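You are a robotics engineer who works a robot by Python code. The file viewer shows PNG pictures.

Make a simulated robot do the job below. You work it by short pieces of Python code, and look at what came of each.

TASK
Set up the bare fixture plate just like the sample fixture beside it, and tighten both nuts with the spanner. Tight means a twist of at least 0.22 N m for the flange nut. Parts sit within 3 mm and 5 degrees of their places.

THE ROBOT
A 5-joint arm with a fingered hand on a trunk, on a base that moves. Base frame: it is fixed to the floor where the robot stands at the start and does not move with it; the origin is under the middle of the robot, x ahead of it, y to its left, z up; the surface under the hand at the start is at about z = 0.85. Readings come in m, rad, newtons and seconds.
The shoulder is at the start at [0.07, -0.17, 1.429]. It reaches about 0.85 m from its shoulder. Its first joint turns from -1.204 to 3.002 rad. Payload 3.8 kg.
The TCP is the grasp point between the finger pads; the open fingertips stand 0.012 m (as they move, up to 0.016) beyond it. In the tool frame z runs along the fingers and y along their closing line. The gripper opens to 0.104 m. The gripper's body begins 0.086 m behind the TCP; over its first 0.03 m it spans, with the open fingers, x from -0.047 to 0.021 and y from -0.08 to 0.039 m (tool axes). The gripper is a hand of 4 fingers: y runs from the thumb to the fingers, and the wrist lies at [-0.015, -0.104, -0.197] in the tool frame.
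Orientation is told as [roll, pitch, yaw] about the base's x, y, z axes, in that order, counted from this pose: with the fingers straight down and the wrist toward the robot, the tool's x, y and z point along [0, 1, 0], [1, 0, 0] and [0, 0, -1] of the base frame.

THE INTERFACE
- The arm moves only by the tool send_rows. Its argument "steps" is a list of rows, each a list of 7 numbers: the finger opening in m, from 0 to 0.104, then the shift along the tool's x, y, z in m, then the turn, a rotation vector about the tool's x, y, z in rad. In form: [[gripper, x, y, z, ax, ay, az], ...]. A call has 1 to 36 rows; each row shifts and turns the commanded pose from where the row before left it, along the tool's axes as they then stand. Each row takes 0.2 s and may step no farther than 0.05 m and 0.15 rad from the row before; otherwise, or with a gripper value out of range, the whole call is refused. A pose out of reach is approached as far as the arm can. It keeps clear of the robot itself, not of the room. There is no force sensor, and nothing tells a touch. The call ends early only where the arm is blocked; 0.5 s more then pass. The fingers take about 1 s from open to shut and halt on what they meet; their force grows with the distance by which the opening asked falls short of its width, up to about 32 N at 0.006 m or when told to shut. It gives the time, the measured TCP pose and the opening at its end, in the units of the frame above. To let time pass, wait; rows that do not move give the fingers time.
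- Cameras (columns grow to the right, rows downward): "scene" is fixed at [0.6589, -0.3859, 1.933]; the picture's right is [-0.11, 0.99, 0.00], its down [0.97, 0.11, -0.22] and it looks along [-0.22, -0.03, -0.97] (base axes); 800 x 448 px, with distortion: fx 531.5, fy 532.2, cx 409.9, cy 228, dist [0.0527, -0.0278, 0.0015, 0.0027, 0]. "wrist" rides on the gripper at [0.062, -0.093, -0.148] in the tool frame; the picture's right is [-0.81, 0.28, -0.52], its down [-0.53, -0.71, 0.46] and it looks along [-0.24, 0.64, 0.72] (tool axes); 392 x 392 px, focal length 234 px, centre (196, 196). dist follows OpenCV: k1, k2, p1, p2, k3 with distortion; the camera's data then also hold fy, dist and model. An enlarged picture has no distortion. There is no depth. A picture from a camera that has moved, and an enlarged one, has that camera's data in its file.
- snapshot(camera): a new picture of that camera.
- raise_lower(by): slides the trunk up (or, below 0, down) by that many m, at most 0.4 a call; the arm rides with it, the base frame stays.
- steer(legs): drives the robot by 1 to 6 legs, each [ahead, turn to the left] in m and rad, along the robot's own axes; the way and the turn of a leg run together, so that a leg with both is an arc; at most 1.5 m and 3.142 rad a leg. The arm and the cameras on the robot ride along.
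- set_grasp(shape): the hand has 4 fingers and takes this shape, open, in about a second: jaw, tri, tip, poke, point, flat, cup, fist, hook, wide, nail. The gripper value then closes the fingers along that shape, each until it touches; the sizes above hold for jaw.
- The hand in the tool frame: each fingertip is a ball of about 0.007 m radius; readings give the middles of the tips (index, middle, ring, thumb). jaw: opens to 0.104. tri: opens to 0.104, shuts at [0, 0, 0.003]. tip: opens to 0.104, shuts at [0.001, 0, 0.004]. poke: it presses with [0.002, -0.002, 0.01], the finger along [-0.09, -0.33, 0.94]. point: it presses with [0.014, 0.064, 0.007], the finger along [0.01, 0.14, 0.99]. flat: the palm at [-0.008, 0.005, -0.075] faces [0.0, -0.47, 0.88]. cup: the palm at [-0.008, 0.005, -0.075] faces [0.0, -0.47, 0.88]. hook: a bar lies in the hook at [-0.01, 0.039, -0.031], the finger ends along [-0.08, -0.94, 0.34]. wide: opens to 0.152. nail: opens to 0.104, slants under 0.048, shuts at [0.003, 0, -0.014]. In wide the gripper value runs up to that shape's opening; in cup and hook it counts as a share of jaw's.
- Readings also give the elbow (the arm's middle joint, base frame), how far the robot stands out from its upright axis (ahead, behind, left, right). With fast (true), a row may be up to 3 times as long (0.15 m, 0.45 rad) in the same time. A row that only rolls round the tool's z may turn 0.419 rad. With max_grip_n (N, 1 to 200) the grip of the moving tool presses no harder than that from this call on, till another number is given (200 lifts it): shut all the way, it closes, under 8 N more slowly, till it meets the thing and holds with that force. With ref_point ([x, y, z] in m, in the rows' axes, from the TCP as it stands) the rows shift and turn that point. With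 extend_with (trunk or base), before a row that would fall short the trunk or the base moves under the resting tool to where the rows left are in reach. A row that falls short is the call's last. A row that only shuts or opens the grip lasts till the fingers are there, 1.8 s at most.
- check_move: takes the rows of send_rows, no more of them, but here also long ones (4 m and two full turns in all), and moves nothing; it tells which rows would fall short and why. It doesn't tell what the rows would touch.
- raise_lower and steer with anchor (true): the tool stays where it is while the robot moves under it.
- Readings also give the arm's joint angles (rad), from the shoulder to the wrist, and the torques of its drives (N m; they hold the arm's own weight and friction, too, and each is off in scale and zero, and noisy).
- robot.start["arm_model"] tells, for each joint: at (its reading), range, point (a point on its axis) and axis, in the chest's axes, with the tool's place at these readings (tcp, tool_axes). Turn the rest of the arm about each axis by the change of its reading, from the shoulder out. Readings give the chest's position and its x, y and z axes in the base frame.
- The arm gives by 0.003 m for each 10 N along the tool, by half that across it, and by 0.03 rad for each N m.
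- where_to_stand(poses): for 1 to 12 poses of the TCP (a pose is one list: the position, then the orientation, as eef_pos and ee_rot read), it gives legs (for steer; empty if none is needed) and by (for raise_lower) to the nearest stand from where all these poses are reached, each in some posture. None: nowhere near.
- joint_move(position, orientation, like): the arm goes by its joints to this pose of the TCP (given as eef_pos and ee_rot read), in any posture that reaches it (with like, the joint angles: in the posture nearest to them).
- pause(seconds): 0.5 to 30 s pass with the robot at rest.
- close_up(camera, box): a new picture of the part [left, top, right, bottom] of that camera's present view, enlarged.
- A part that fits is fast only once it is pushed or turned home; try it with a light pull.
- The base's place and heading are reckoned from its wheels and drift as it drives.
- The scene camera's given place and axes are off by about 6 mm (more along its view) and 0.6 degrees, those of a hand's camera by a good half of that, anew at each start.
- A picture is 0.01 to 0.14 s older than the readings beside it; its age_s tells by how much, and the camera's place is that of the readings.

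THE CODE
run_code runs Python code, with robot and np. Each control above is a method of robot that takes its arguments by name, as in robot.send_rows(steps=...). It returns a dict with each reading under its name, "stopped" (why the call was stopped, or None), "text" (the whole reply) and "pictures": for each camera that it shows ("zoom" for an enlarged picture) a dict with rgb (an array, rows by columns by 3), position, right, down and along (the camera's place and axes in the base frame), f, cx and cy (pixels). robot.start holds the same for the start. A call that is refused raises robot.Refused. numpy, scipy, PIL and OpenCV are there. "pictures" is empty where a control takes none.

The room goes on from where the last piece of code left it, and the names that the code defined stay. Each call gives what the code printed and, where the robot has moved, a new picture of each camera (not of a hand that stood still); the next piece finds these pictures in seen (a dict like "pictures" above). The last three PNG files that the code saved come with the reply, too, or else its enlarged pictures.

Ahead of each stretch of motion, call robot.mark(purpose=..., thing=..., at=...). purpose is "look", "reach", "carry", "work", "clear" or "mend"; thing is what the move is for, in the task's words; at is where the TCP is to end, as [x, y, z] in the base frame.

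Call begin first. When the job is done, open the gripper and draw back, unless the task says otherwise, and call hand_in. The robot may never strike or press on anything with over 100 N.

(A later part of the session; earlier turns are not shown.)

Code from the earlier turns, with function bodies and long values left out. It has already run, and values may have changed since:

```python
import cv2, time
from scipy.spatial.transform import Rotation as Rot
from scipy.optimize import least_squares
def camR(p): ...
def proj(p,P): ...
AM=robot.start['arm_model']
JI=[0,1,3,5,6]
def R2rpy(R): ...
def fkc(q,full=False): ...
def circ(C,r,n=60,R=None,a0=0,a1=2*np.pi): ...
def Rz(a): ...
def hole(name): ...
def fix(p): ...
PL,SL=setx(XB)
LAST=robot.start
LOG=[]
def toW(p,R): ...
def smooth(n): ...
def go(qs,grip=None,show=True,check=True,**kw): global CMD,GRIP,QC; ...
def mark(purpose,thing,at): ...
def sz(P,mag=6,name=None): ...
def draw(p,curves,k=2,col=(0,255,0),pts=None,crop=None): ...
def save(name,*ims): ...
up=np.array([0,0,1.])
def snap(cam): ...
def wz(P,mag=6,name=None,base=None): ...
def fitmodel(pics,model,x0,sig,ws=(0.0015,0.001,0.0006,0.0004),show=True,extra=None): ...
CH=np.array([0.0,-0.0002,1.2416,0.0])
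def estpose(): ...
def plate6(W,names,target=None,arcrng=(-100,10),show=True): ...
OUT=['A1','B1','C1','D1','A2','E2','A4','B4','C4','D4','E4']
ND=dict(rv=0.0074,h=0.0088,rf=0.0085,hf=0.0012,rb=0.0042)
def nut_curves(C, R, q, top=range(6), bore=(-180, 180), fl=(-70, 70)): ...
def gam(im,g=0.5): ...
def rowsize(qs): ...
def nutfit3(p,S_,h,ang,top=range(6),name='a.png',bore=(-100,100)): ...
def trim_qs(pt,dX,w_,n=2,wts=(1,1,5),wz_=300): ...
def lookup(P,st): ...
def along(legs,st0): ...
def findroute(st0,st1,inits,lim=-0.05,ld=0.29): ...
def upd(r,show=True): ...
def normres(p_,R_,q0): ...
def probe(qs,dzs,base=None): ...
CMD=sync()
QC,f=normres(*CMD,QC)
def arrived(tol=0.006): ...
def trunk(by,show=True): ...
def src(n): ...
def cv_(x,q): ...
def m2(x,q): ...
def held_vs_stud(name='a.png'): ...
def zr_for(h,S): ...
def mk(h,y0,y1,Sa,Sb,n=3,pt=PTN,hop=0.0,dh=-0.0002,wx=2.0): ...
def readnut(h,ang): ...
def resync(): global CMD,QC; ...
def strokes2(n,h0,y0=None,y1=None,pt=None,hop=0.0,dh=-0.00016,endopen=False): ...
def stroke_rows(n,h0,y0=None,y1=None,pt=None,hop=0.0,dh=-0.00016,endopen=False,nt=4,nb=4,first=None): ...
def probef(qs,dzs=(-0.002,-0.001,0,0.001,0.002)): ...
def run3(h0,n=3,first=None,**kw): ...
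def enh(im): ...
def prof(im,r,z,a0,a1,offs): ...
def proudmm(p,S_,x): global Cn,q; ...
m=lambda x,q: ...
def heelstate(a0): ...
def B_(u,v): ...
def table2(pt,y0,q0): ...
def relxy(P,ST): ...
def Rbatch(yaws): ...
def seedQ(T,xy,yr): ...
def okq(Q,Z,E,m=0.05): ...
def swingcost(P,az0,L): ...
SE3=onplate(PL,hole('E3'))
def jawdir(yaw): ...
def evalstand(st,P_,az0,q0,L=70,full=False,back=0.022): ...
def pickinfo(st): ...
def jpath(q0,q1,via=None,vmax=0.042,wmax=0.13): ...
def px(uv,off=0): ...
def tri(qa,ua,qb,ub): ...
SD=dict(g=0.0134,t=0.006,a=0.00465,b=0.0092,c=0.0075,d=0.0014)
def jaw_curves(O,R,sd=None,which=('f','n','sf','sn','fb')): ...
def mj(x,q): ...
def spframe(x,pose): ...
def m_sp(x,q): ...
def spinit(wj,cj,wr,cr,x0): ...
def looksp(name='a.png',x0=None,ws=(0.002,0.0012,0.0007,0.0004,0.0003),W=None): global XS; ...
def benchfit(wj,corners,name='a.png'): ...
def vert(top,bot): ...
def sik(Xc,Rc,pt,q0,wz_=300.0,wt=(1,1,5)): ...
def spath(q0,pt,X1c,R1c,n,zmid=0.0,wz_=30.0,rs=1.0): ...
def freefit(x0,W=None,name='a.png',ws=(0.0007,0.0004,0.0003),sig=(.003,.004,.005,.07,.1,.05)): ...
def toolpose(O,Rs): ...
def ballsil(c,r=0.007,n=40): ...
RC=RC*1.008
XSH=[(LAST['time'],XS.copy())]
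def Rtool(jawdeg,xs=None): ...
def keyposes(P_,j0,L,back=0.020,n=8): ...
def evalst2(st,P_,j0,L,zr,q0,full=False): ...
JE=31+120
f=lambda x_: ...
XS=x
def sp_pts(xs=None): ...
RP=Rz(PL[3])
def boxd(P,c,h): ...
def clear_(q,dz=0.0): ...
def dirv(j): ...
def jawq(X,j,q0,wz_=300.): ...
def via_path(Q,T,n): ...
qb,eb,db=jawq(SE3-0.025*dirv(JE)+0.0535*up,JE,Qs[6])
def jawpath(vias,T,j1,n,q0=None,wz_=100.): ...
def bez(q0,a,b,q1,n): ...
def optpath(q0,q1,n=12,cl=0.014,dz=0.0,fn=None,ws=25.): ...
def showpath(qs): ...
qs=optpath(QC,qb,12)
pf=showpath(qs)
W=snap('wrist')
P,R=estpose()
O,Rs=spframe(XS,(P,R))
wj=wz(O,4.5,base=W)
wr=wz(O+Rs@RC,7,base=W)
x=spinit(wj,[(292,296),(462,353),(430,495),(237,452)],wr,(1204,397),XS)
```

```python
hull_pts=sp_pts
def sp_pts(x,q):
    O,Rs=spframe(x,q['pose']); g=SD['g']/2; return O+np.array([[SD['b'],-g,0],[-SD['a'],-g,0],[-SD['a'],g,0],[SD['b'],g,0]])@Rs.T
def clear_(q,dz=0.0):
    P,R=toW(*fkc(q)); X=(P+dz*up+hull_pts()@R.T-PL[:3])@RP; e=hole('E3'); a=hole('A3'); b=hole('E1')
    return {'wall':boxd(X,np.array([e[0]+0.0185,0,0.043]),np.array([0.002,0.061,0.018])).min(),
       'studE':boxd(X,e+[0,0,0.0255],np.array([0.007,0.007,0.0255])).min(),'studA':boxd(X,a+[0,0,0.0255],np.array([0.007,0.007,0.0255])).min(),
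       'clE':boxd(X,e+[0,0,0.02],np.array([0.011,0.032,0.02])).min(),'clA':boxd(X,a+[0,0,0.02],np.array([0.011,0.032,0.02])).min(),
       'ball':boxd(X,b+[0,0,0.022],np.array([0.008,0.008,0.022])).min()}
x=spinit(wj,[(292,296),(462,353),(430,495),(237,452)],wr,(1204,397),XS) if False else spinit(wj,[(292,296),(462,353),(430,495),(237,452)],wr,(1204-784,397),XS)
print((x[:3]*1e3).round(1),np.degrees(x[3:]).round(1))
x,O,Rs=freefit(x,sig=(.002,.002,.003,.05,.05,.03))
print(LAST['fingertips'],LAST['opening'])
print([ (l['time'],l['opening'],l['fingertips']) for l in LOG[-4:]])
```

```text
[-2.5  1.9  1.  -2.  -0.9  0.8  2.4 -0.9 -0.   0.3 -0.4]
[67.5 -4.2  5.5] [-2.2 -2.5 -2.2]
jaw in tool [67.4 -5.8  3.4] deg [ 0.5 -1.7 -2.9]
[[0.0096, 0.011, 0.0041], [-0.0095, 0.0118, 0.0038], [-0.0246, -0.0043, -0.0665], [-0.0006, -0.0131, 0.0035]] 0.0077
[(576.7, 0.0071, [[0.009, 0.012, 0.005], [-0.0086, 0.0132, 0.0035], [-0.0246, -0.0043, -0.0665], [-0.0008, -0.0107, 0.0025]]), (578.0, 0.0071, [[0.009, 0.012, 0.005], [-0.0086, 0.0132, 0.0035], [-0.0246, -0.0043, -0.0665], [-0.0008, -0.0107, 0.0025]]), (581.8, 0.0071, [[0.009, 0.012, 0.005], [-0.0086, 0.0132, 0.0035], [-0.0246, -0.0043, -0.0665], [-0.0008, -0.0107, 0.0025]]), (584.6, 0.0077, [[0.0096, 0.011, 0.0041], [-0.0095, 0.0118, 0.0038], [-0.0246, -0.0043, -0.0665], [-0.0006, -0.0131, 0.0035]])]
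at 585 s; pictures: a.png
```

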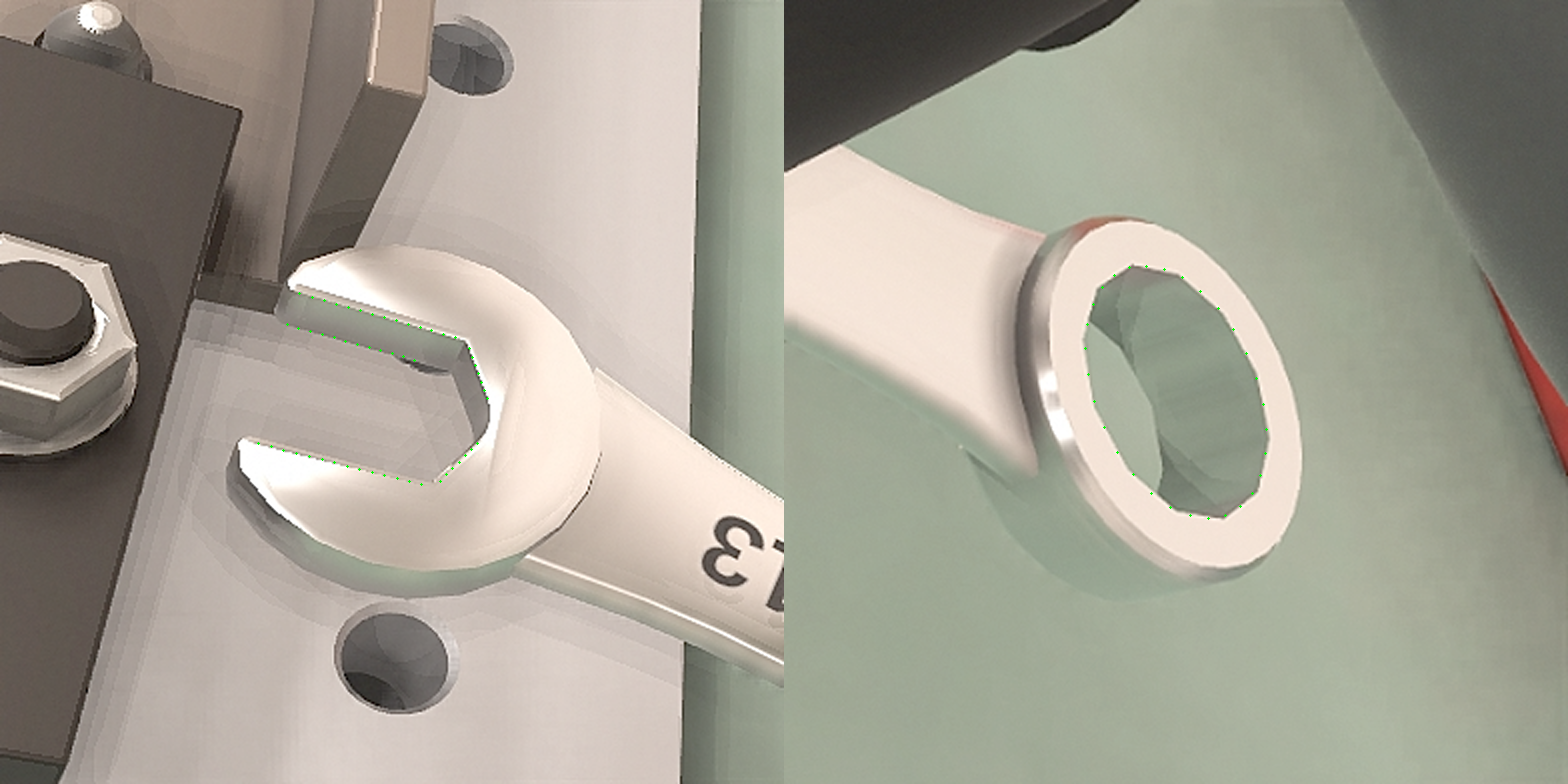

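```python
XS=x.copy(); XSH.append((LAST['time'],XS.copy())); STUD='E3'
W=snap('wrist'); F_,Rp=plate6(W,OUT); S_=F_('E3'); print('stud seen',S_,'nominal',SE3)
p=wz(S_+0.046*up,10,base=W); xn=nutfit3(p,S_,0.048,31,name='n.png'); print(xn)
print('jaw',O,'jaw dir',np.degrees(np.arctan2(Rs[1,0],Rs[0,0])),'tilt',np.degrees(Rs[2,:2]))
ps=sz((O+SE3+0.048*up)/2,12)
save('s.png',draw(dict(ps,rgb=gam(ps['rgb'],0.7)),jaw_curves(O,Rs,which=('f','n','sf','sn'))+[circ(S_+0.051*up,0.003,16,np.eye(3))],k=2))
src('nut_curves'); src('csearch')
```

```text
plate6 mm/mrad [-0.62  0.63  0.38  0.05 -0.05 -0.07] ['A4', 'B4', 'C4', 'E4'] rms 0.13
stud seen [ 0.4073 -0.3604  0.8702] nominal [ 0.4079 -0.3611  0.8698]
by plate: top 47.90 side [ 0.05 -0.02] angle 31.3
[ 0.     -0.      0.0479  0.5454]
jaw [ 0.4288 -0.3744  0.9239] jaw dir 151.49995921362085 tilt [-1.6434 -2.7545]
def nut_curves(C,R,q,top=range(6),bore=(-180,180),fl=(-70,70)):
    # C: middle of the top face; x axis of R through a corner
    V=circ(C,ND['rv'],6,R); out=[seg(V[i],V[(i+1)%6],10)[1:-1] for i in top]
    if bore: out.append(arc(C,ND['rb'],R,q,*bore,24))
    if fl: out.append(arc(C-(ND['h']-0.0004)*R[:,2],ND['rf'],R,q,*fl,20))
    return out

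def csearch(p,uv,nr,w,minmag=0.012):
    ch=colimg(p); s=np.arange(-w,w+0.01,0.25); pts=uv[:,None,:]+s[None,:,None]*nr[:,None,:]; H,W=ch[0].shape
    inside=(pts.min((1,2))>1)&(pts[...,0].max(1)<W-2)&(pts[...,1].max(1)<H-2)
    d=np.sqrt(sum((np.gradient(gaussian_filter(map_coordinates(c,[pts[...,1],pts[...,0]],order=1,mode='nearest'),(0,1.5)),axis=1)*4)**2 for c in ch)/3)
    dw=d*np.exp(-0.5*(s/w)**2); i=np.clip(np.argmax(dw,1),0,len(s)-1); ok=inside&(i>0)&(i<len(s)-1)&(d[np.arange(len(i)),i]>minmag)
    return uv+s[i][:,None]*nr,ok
at 585 s; pictures: n.png, s.png
```

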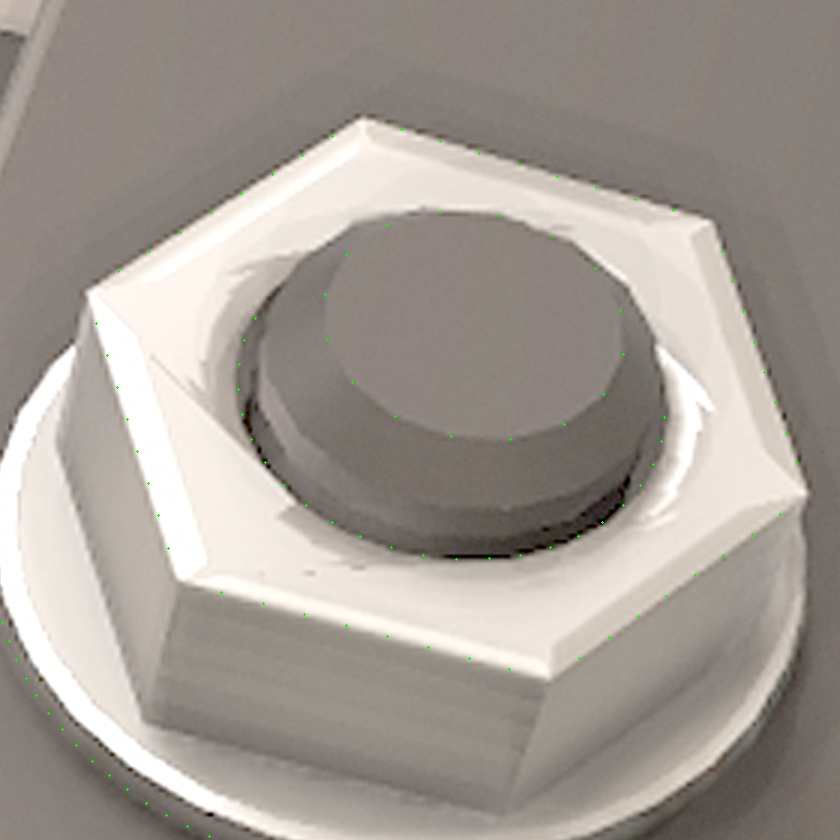

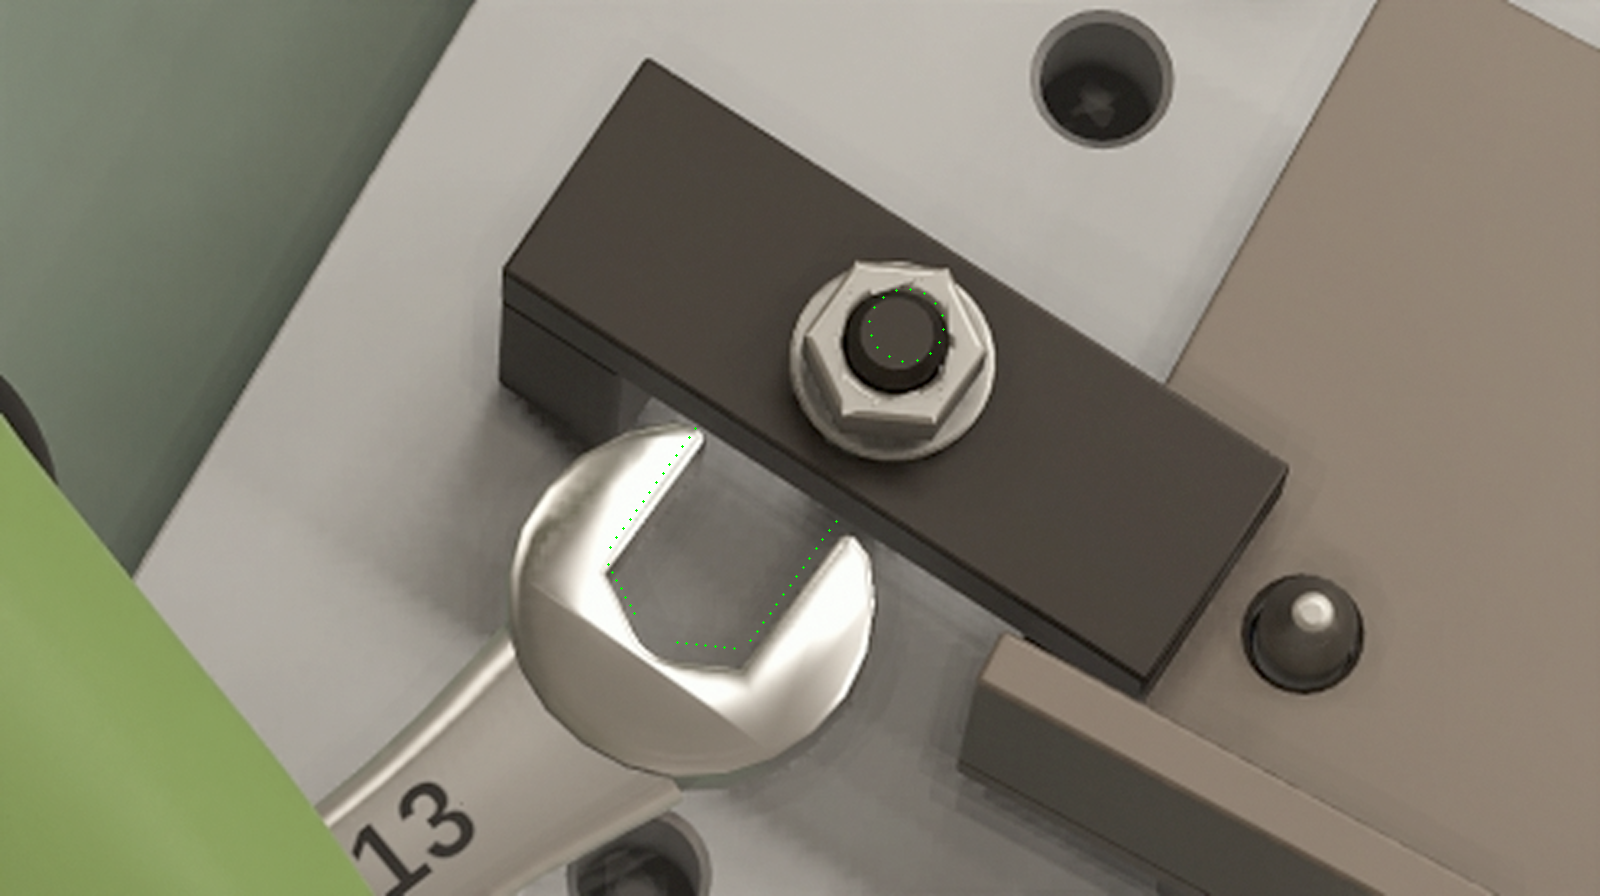

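```python
def scene_reg(C,ang,mag=14):
    """scene zoom whose camera is shifted so that the nut (top centre C, corner angle ang) lies where the wrist camera has it"""
    p=sz(C,mag); pg=dict(p,rgb=gam(p['rgb'],0.7))
    m=lambda x,q:nut_curves(C+np.r_[x[:2],0],Rz(x[2]),q,bore=(-80,80),fl=(-100,100))
    x=fitmodel([pg],m,[0,0,np.radians(ang)],[.002,.002,.1],ws=(0.001,0.0006,0.0004,0.0003),show=False)
    return x,draw(pg,m(x,fix(p)),k=2,crop=(250,74,550,374))
Cn=S_+xn[:3]; xs_,im=scene_reg(Cn+0*up,31); print(xs_[:2]*1e3,np.degrees(xs_[2])%60); save('n.png',im)
ps=sz(O,22); save('s.png',cv2.resize(gam(ps['rgb'],1.0),None,fx=2,fy=2,interpolation=cv2.INTER_CUBIC))
wj=wz(O,7,base=W); save('w.png',cv2.resize(wj['rgb'],None,fx=3,fy=3,interpolation=cv2.INTER_CUBIC)); print(ND)
```

```text
[ 0.7045 -0.6502] 30.469094749818385
{'rv': 0.00753, 'h': 0.0082, 'rf': 0.00827, 'hf': 0.0012, 'rb': 0.0043}
at 585 s; pictures: n.png, s.png, w.png
```

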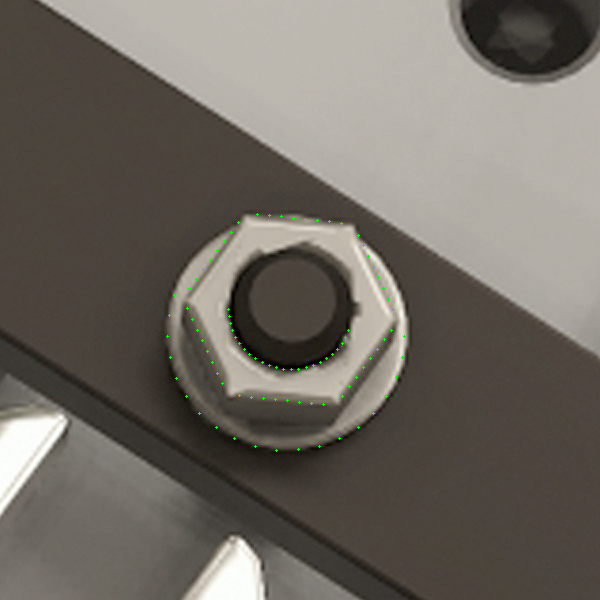

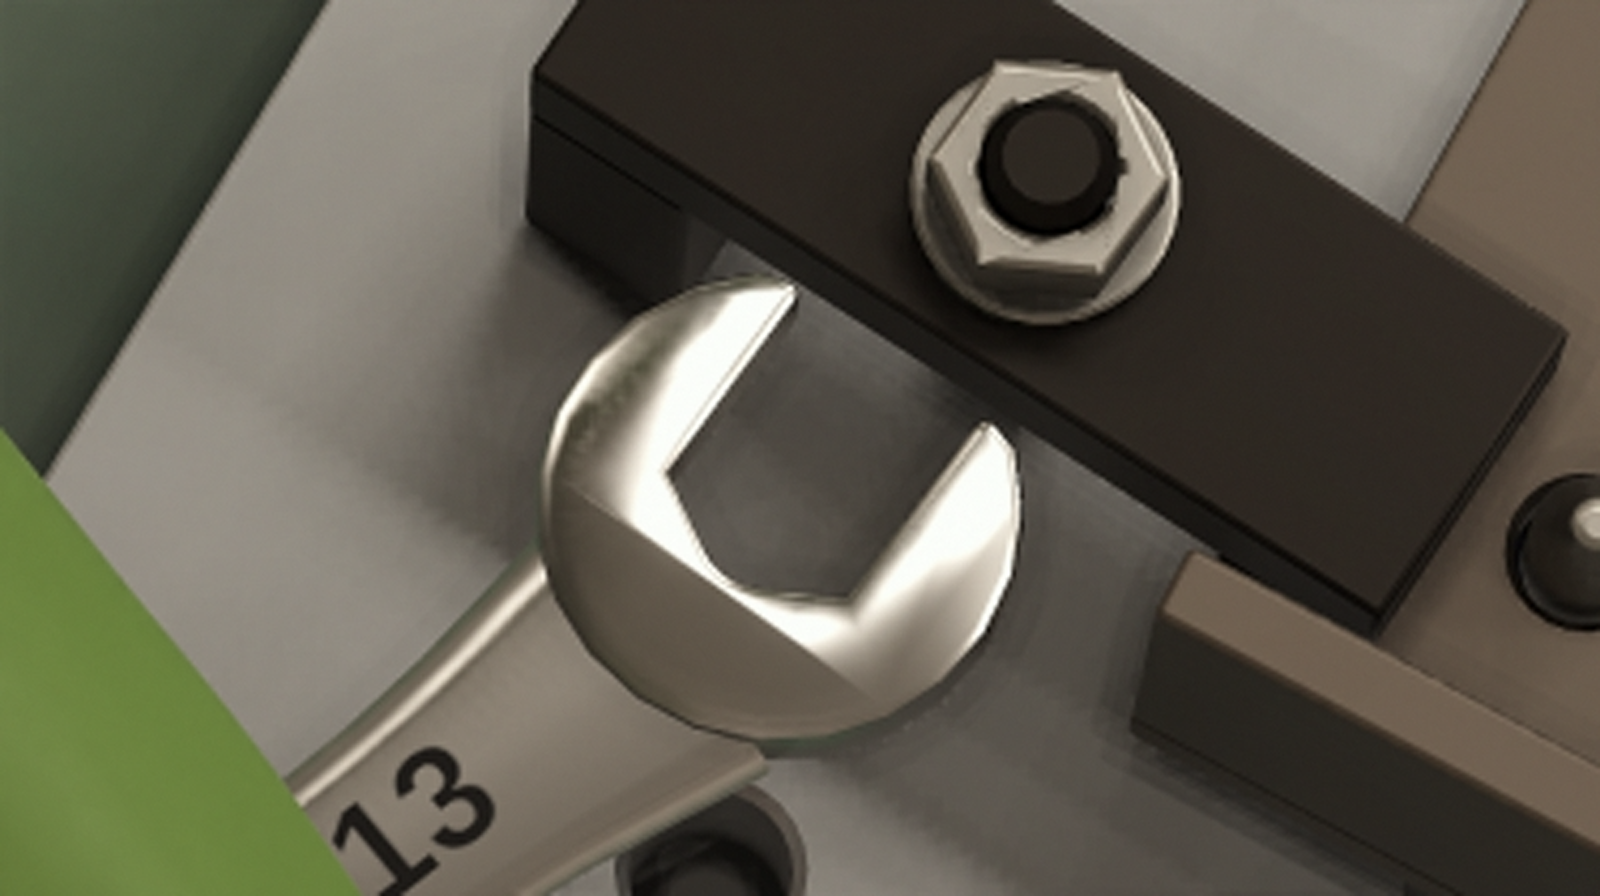

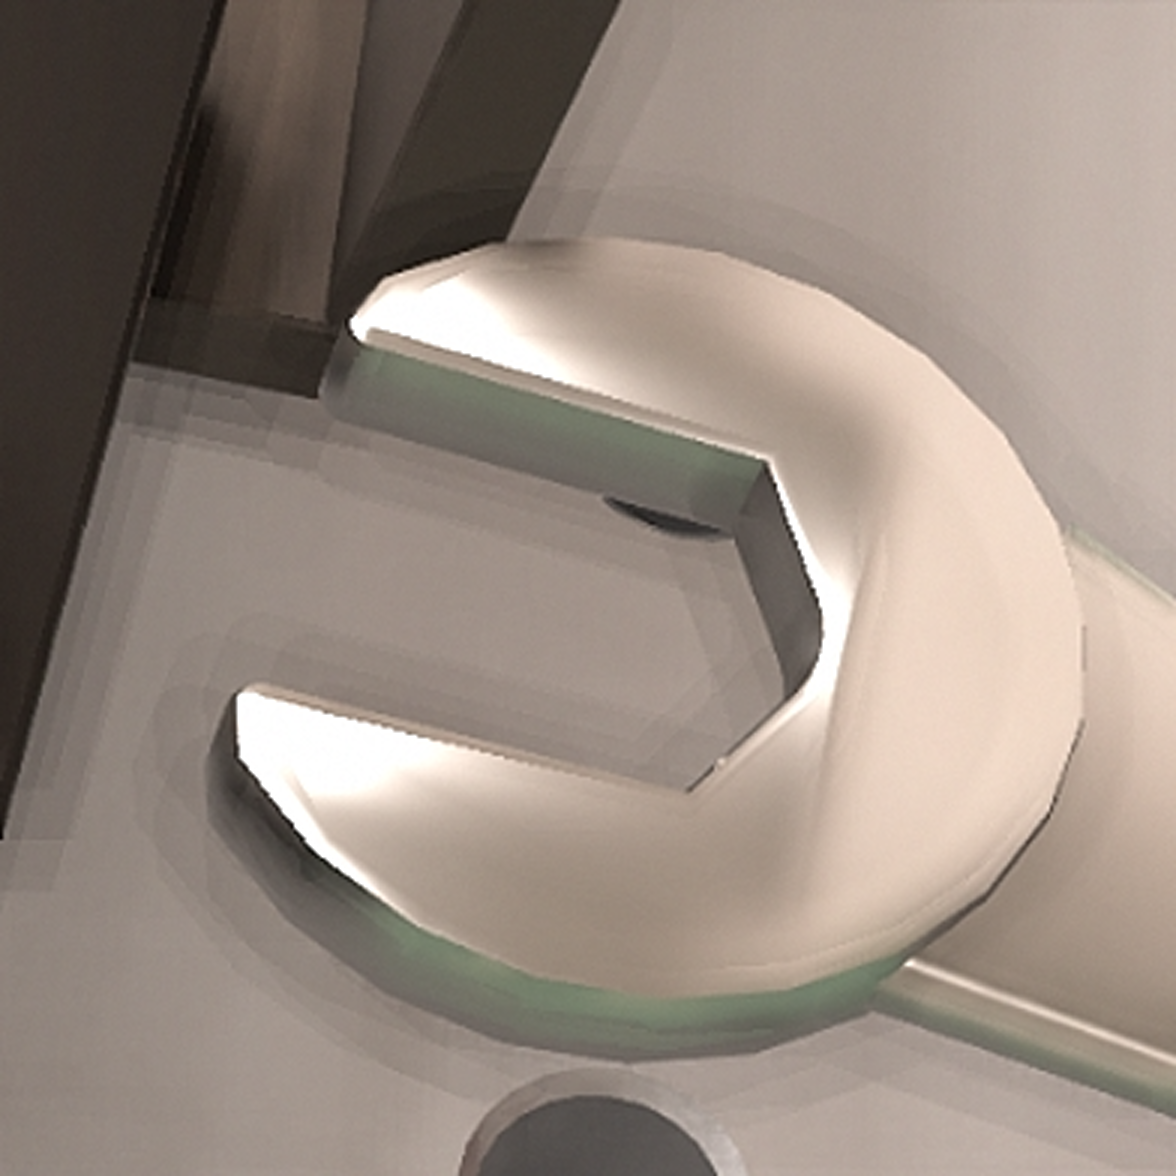

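```python
def ray(q,uv):
    d=np.array([(uv[0]-q['cx'])/q['f'],(uv[1]-q['cy'])/q['f'],1.0])@camR(q); return np.array(q['position']),d/np.linalg.norm(d)
def tri2(r1,r2):
    (o1,d1),(o2,d2)=r1,r2; t=np.linalg.lstsq(np.c_[d1,-d2],o2-o1,rcond=None)[0]; a,b=o1+t[0]*d1,o2+t[1]*d2; return (a+b)/2,np.linalg.norm(a-b)
qS=fix(ps); qS['position']=qS['position']-np.r_[xs_[:2],0]; qW=fix(wj)
k_=lambda uv,k:[(uv[0]+0.5)/k-0.5,(uv[1]+0.5)/k-0.5]
PT=[]
for a,b in zip([(365,343),(767,462),(692,792),(250,685)],[(985,424),(846,600),(668,472),(797,292)]):
    X,e=tri2(ray(qW,k_(a,3)),ray(qS,k_(b,2))); PT.append(X); print(X,(Rs.T@(X-O)*1e3).round(2),round(e*1e3,2))
PT=np.array(PT); print('gap',np.linalg.norm(PT[0]-PT[3]),np.linalg.norm(PT[1]-PT[2]))
# ring centre
pr=sz(O+Rs@RC,22); wr=wz(O+Rs@RC,7,base=W); save('s.png',cv2.resize(pr['rgb'],None,fx=2,fy=2,interpolation=cv2.INTER_CUBIC)); save('w.png',cv2.resize(wr['rgb'],None,fx=2,fy=2,interpolation=cv2.INTER_CUBIC))
```

```text
[ 0.4251 -0.3628  0.9222] [ 8.88 -8.28 -1.92] 0.5
[ 0.437  -0.3699  0.9228] [-4.97 -7.75 -1.64] 0.02
[ 0.4303 -0.3817  0.9226] [-4.73  5.77 -1.16] 0.28
[ 0.418 -0.375  0.922] [ 9.29  5.81 -1.43] 0.14
gap 0.014101941126053267 0.013527325833982466
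at 585 s; pictures: s.png, w.png
```

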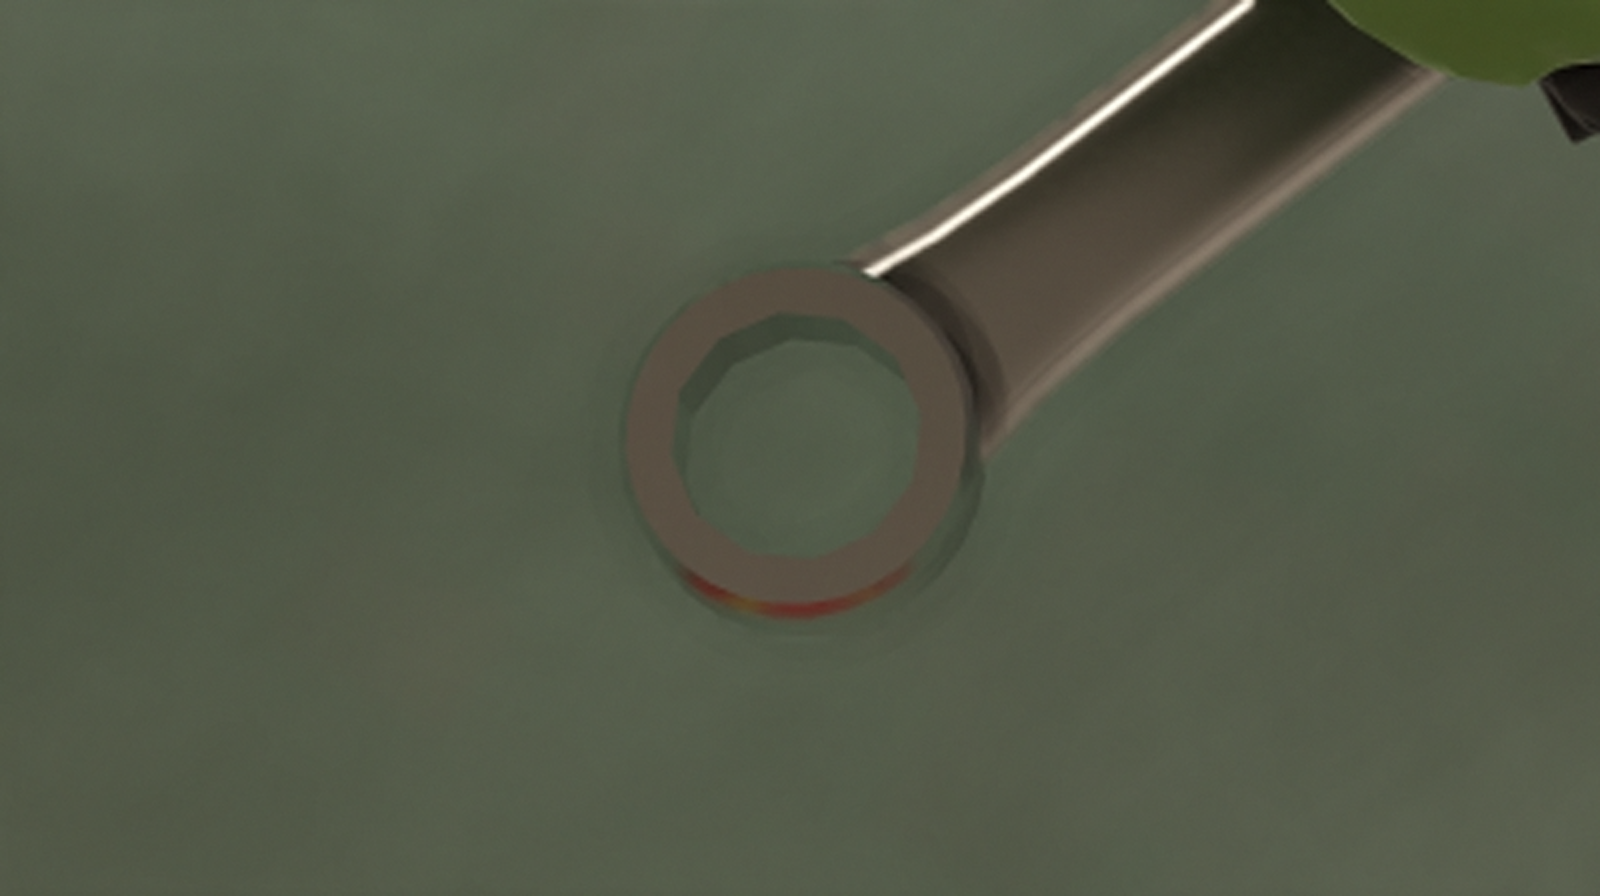

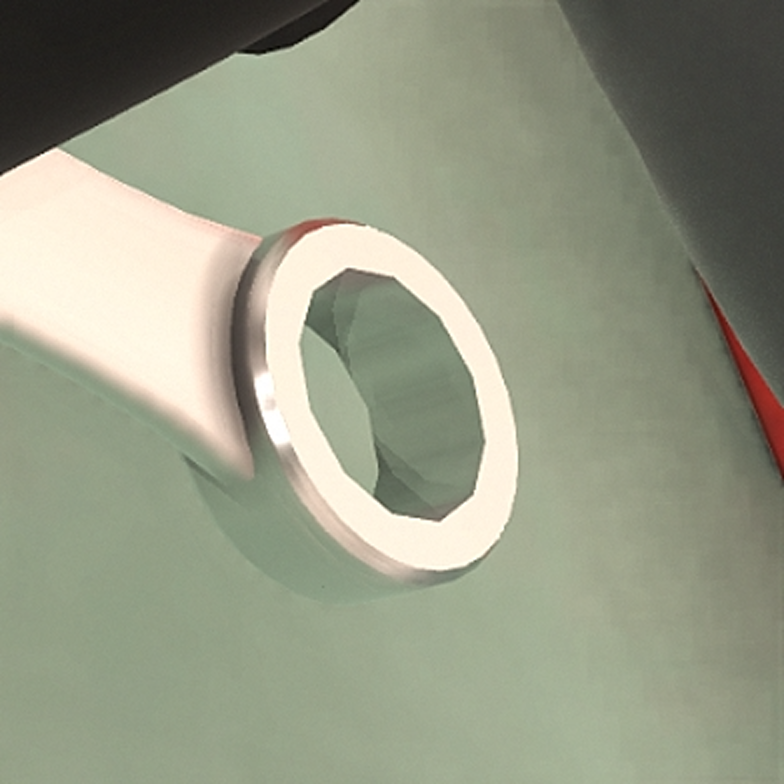

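```python
qS2=fix(pr); qS2['position']=qS2['position']-np.r_[xs_[:2],0]
XR,e=tri2(ray(fix(wr),k_((393,394),2)),ray(qS2,k_((797,435),2))); print(XR,(Rs.T@(XR-O)*1e3).round(2),e*1e3,RC)
cam=fix(W)['position']; Om=PT.mean(0); Oc=O+Rs@np.array([(SD['b']-SD['a'])/2,0,0])
print('scale jaw',np.linalg.norm(Om-cam)/np.linalg.norm(Oc-cam),'ring',np.linalg.norm(XR-cam)/np.linalg.norm(O+Rs@RC-cam))
print('jaw dir',[np.degrees(np.arctan2(*(PT[a]-PT[b])[[1,0]])) for a,b in((0,1),(3,2))])
print('handle slope',np.degrees(np.arcsin((XR[2]-0.0018-Om[2])/np.linalg.norm(XR-Om))))
```

```text
[ 0.5379 -0.479   0.9292] [-145.83   39.78    2.96] 0.28529409911958625 [-0.1472  0.0394  0.0018]
scale jaw 1.0108751931187523 ring 0.9920501825275768
jaw dir [np.float64(149.2740528586053), np.float64(151.63549906931007)]
handle slope 1.854662701413315
at 585 s; pictures: none, as the robot has not moved
```

```python
SD={k:v*1.011 for k,v in SD.items()}; RC=np.array([-0.14614,0.03916,0.0018])
def m_sp(x,q):
    O,Rs=spframe(x,q['pose']); u=proj(q,O)
    if 0<u[0]<392 and 0<u[1]<392: return jaw_curves(O,Rs,which=('f','n','sf','sn'))
    return [circ(O+Rs@RC,0.00734,30,Rs)]
P,R=estpose(); Ot=PT.mean(0)-Rs@np.array([(SD['b']-SD['a'])/2,0,0])
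ex=Ot-XR+Rs@np.array([0,0,0.0018]); ex/=np.linalg.norm(ex)
def fit_true():
    def f(x):
        O_,R_=spframe(x,(P,R)); return np.r_[((sp_pts(x,dict(pose=(P,R)))-PT)/0.0003).ravel(),(O_+R_@RC-XR)/0.0004]
    return least_squares(f,XS,x_scale=[.001]*3+[.01]*3).x
xt=fit_true(); print('two views',(xt[:3]*1e3).round(2),np.degrees(xt[3:]).round(2))
x,O,Rs=freefit(xt,W=W,sig=(.001,.001,.001,.02,.02,.02))
XS=xt.copy(); st=np.array([CH[0],CH[1],CH[3]])
for zr in (-0.496,-0.492,-0.488,-0.484,-0.48):
    E,Qs=evalst2(st,SE3,JE,70,zr,[-0.83,1.27,1.70,-0.31,1.50],full=True); print(zr,E[:7,0].round(1),E[:7,1].round(1))
O,Rs=spframe(XS,(P,R)); print('now z_rel',O[2]-CH[2],'tilt',np.degrees(Rs[2,:2]),'dir',np.degrees(np.arctan2(Rs[1,0],Rs[0,0])),'rel',(Rz(np.radians(151)).T@(O-S_)*1e3).round(2))
```

```text
two views [67.49 -4.7   4.95] [ 2.16 -2.74 -2.12]
jaw in tool [67.5 -5.5  4. ] deg [ 1.1 -2.4 -2.5]
Traceback (most recent call last):
  File "code314", line 14, in evalst2
    Xc=np.r_[A[:2,:2].T@(xy_-st[:2]),zr]; q_,w_,d_=sik(Xc,A.T@Rtool(j),XS[:3],Qs[[0,3,5][i-6]] if i>=6 else q_); E.append(np.r_[w_,np.linalg.norm(d_)]); Qs.append(q_)
                                                   ~~~^^^^^^^^^^^^^^^^^^^^^^^^^^^^^^^^^^^^^^^^^^^^^^^^^^^^^^^^^
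  File "code298", line 5, in sik
    s=least_squares(f,np.clip(q0,RNG[:,0]+0.031,RNG[:,1]-0.031),bounds=(RNG[:,0]+0.03,RNG[:,1]-0.03),xtol=1e-11,ftol=1e-11,max_nfev=400)
  File "code298", line 4, in f
    p_,R_=fkc(q); d=p_+R_@pt-Xc; return np.r_[d[:2]*500,d[2]*wz_,Rot.from_matrix(Rc.T@R_).as_rotvec()*wt]
          ~~~^^^
  File "code5", line 15, in fkc
    pts.append(R@PT[i]+t); axs.append(R@AX[i])
                 ~~^^^
IndexError: index 4 is out of bounds for axis 0 with size 4
at 585 s; pictures: a.png
```

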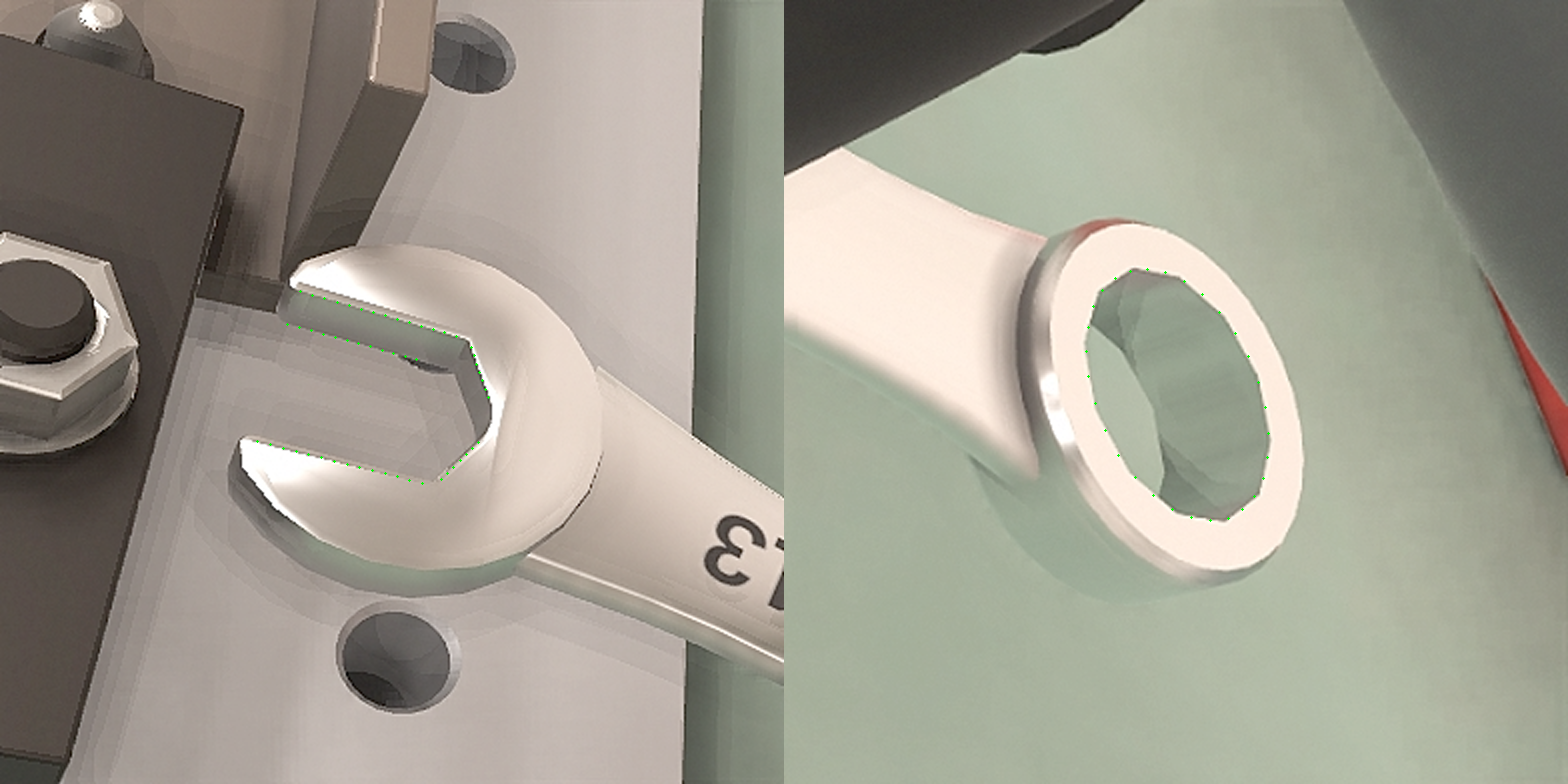

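```python
JPT=PT.copy()
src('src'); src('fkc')
import linecache
keys=[k for k in linecache.cache if k.startswith('code')]
print(len(keys))
import re
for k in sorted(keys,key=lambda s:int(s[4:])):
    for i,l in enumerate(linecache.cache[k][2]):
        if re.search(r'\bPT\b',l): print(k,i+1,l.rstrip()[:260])
```

```text
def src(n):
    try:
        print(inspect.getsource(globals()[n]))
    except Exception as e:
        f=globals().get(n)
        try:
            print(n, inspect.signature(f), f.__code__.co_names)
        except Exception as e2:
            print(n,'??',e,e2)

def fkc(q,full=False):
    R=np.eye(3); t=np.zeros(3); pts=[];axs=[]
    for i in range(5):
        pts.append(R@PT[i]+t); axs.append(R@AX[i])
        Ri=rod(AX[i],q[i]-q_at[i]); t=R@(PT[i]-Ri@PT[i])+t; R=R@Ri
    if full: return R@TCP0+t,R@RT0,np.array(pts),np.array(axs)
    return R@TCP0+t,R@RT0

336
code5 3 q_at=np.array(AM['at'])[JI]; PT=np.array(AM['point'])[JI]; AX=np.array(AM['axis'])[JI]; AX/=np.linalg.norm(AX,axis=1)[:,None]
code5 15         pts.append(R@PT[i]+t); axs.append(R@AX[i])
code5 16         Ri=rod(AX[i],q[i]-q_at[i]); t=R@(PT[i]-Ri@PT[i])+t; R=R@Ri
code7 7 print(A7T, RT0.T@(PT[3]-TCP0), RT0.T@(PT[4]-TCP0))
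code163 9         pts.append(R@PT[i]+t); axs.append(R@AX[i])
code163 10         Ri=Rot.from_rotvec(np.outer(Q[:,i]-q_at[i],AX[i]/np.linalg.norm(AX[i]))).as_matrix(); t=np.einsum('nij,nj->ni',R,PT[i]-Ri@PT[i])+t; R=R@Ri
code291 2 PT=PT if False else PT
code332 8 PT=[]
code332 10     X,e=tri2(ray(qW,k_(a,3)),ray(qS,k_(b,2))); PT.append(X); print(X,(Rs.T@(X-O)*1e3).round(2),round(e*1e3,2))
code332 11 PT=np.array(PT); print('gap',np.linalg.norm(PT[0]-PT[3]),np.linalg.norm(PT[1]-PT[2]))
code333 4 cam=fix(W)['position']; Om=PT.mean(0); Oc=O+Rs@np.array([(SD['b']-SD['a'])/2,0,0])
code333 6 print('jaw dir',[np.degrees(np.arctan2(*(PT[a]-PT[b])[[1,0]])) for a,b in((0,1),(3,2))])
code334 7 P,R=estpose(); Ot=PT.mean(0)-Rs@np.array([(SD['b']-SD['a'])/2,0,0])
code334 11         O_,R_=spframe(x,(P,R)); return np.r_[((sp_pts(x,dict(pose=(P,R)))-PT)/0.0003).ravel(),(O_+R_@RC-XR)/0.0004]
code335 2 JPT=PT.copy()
at 585 s; pictures: none, as the robot has not moved
```

```python
PT=np.array(AM['point'])[JI]
print('fk check mm',((fkc(QC)[0]-CMD[0])*1e3).round(2))
import ast,dis,types
def gnames(code):
    s={i.argval for i in dis.get_instructions(code) if i.opname=='LOAD_GLOBAL'}
    for c in code.co_consts:
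        if isinstance(c,types.CodeType): s|=gnames(c)
    return s
def used_globals(upto):
    u={}
    for n_,f_ in list(globals().items()):
        if isinstance(f_,types.FunctionType) and f_.__code__.co_filename.startswith('code') and int(f_.__code__.co_filename[4:])<upto:
            for g_ in gnames(f_.__code__): u.setdefault(g_,[]).append(n_)
    return u
U_=used_globals(316); asg=set()
for k in keys:
    if int(k[4:])>=316:
        for nd in ast.parse(''.join(linecache.cache[k][2])).body:
            if isinstance(nd,ast.FunctionDef): asg.add(nd.name)
            else: asg|={n_.id for n_ in ast.walk(nd) if isinstance(n_,ast.Name) and isinstance(n_.ctx,ast.Store)}
for a_ in sorted(asg&set(U_)): print(a_,U_[a_][:8])
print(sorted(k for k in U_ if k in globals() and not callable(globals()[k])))
```

```text
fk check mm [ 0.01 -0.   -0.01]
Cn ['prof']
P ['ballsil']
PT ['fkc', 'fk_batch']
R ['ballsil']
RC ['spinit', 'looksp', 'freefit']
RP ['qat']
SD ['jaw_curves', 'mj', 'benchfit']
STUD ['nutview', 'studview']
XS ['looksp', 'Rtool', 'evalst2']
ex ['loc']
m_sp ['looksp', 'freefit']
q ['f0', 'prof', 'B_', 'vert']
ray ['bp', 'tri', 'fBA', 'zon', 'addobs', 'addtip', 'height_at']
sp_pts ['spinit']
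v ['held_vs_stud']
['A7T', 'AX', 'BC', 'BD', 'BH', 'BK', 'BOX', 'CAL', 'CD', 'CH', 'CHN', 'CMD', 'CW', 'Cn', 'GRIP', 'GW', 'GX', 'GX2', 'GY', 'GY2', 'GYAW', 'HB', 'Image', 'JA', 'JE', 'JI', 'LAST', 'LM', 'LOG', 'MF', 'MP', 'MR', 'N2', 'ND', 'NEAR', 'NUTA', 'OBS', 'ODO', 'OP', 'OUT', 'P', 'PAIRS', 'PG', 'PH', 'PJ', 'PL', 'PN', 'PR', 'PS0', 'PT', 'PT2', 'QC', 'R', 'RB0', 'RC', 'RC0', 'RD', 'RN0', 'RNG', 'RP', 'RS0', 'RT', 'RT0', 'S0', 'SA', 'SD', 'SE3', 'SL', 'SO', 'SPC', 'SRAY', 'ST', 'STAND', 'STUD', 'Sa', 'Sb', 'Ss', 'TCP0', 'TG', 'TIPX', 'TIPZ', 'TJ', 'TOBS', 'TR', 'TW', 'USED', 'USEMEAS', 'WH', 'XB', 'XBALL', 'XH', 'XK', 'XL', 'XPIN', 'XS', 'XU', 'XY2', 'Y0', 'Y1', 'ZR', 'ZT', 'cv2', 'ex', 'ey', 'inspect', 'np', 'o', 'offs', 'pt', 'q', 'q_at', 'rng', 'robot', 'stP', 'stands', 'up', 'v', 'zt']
at 585 s; pictures: none, as the robot has not moved
```

```python
ray2=ray
def restore(name,before=316):
    best=None
    for k in sorted(keys,key=lambda s:int(s[4:])):
        if int(k[4:])>=before: break
        srcs=''.join(linecache.cache[k][2])
        try: tree=ast.parse(srcs)
        except Exception: continue
        for nd in tree.body:
            if isinstance(nd,ast.FunctionDef) and nd.name==name: best=(k,nd,ast.get_source_segment(srcs,nd))
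    print(best[0],best[2]); exec(compile(ast.Module([best[1]],[]),best[0],'exec'),globals())
restore('ray')
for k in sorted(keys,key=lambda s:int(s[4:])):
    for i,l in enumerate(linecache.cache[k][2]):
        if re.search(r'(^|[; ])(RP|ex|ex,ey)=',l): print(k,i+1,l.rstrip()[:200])
F_,Rp=plate6(W,OUT); print(F_('E3'),S_)
st=np.array([CH[0],CH[1],CH[3]])
for zr in (-0.496,-0.492,-0.488,-0.484,-0.48):
    E,Qs=evalst2(st,SE3,JE,70,zr,[-0.83,1.27,1.70,-0.31,1.50],full=True); print(zr,E[:7,0].round(1),E[:7,1].round(1))
O,Rs=spframe(XS,estpose()); print('now z_rel',O[2]-CH[2],'tilt',np.degrees(Rs[2,:2]),'dir',np.degrees(np.arctan2(Rs[1,0],Rs[0,0])),'rel',(Rz(np.radians(151)).T@(O-S_)*1e3).round(2))
```

```text
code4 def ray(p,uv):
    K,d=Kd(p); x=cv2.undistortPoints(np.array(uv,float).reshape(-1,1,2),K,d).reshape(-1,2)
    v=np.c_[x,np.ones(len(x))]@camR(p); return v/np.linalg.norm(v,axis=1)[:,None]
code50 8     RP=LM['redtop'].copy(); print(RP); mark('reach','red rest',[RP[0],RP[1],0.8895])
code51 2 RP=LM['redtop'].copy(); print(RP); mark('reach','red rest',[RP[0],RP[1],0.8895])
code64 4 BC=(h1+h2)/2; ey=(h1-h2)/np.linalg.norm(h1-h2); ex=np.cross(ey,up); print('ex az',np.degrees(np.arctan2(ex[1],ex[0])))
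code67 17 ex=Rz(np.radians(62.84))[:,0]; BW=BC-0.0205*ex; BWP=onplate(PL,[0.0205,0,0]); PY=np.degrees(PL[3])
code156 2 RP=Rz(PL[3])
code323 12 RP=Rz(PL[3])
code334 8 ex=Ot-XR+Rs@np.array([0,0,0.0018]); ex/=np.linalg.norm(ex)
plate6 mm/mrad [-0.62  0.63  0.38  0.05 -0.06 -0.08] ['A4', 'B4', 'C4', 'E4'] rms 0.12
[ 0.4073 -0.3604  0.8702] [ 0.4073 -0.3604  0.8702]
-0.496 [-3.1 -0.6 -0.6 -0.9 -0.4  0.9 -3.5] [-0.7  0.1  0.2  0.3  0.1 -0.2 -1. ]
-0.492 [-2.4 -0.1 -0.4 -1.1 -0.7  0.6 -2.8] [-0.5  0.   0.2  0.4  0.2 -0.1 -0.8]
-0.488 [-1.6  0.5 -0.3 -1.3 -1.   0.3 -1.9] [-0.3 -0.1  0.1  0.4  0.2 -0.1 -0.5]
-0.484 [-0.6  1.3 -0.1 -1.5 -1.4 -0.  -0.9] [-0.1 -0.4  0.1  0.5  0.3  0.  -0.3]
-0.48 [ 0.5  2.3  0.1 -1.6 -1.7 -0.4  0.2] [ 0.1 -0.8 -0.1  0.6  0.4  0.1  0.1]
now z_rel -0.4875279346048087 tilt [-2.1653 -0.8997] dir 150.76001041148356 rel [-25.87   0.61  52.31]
at 585 s; pictures: 3641_zoom.png, 3642_zoom.png, 3643_zoom.png
```

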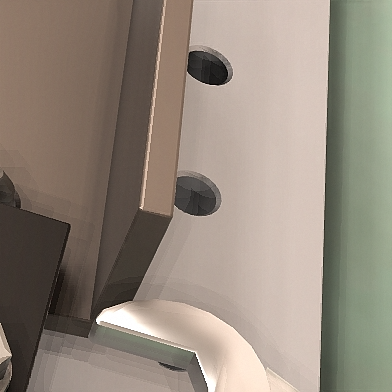

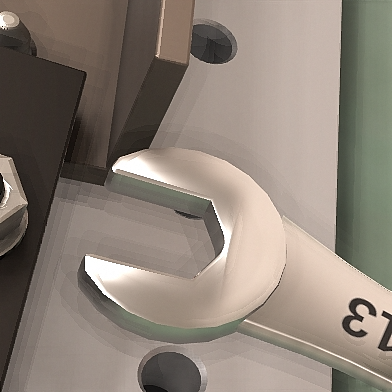

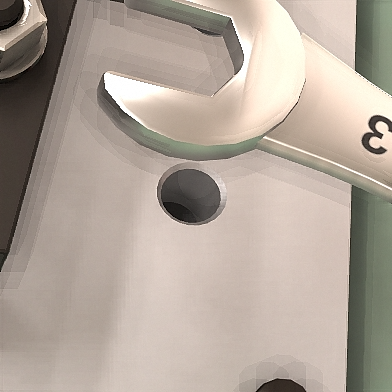

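```python
def relj(O,Rs,S_,j):
    r_=Rz(np.radians(j)).T@(O-S_)*1e3; print('jaw rel (along,left,top) mm',r_.round(2),'dir %.1f'%np.degrees(np.arctan2(Rs[1,0],Rs[0,0])),'tilt',np.degrees(Rs[2,:2]).round(1)); return r_
def towards(O,Rs,Ot,j,n=3):
    return trim_qs(XS[:3],Ot-O,Rot.from_matrix(Rz(np.radians(j))@Rs.T).as_rotvec(),n)
JE=151.0; Ot=S_-0.0145*dirv(JE)+0.0475*up
mark('reach','nut on E3',toW(*CMD)[0]+(Ot-O))
trunk(-0.005); resync(); O=O-0.005*up
qs=towards(O,Rs,Ot,JE,3); pf=probef(qs); print(pf)
if pf[2].endswith('ok'):
    go(qs); resync()
```

```text
t 585.4 stop None pos [ 0.4805 -0.4189  0.921 ] rpy [ 0.97 -3.61 43.7 ] open 0.0077 err mm [ 1.   0.1 -0.8] deg [0.1  0.05 0.04] tq [ 1.93 10.56  0.99  0.04  0.11]
trim: left over deg [-1.69 -0.43  0.02] mm [-0.  0.  0.]
['-2:ok', '-1:ok', '0:ok', '1:ok', '2:ok']
t 586.2 stop None pos [ 0.4716 -0.4136  0.92  ] rpy [ 2.01 -3.61 43.54] open 0.0077 err mm [ 1.3 -0.8 -0.4] deg [-0.34 -0.01 -0.21] tq [2.8  9.72 1.88 0.62 0.15]
at 586 s; pictures: scene, wrist
```

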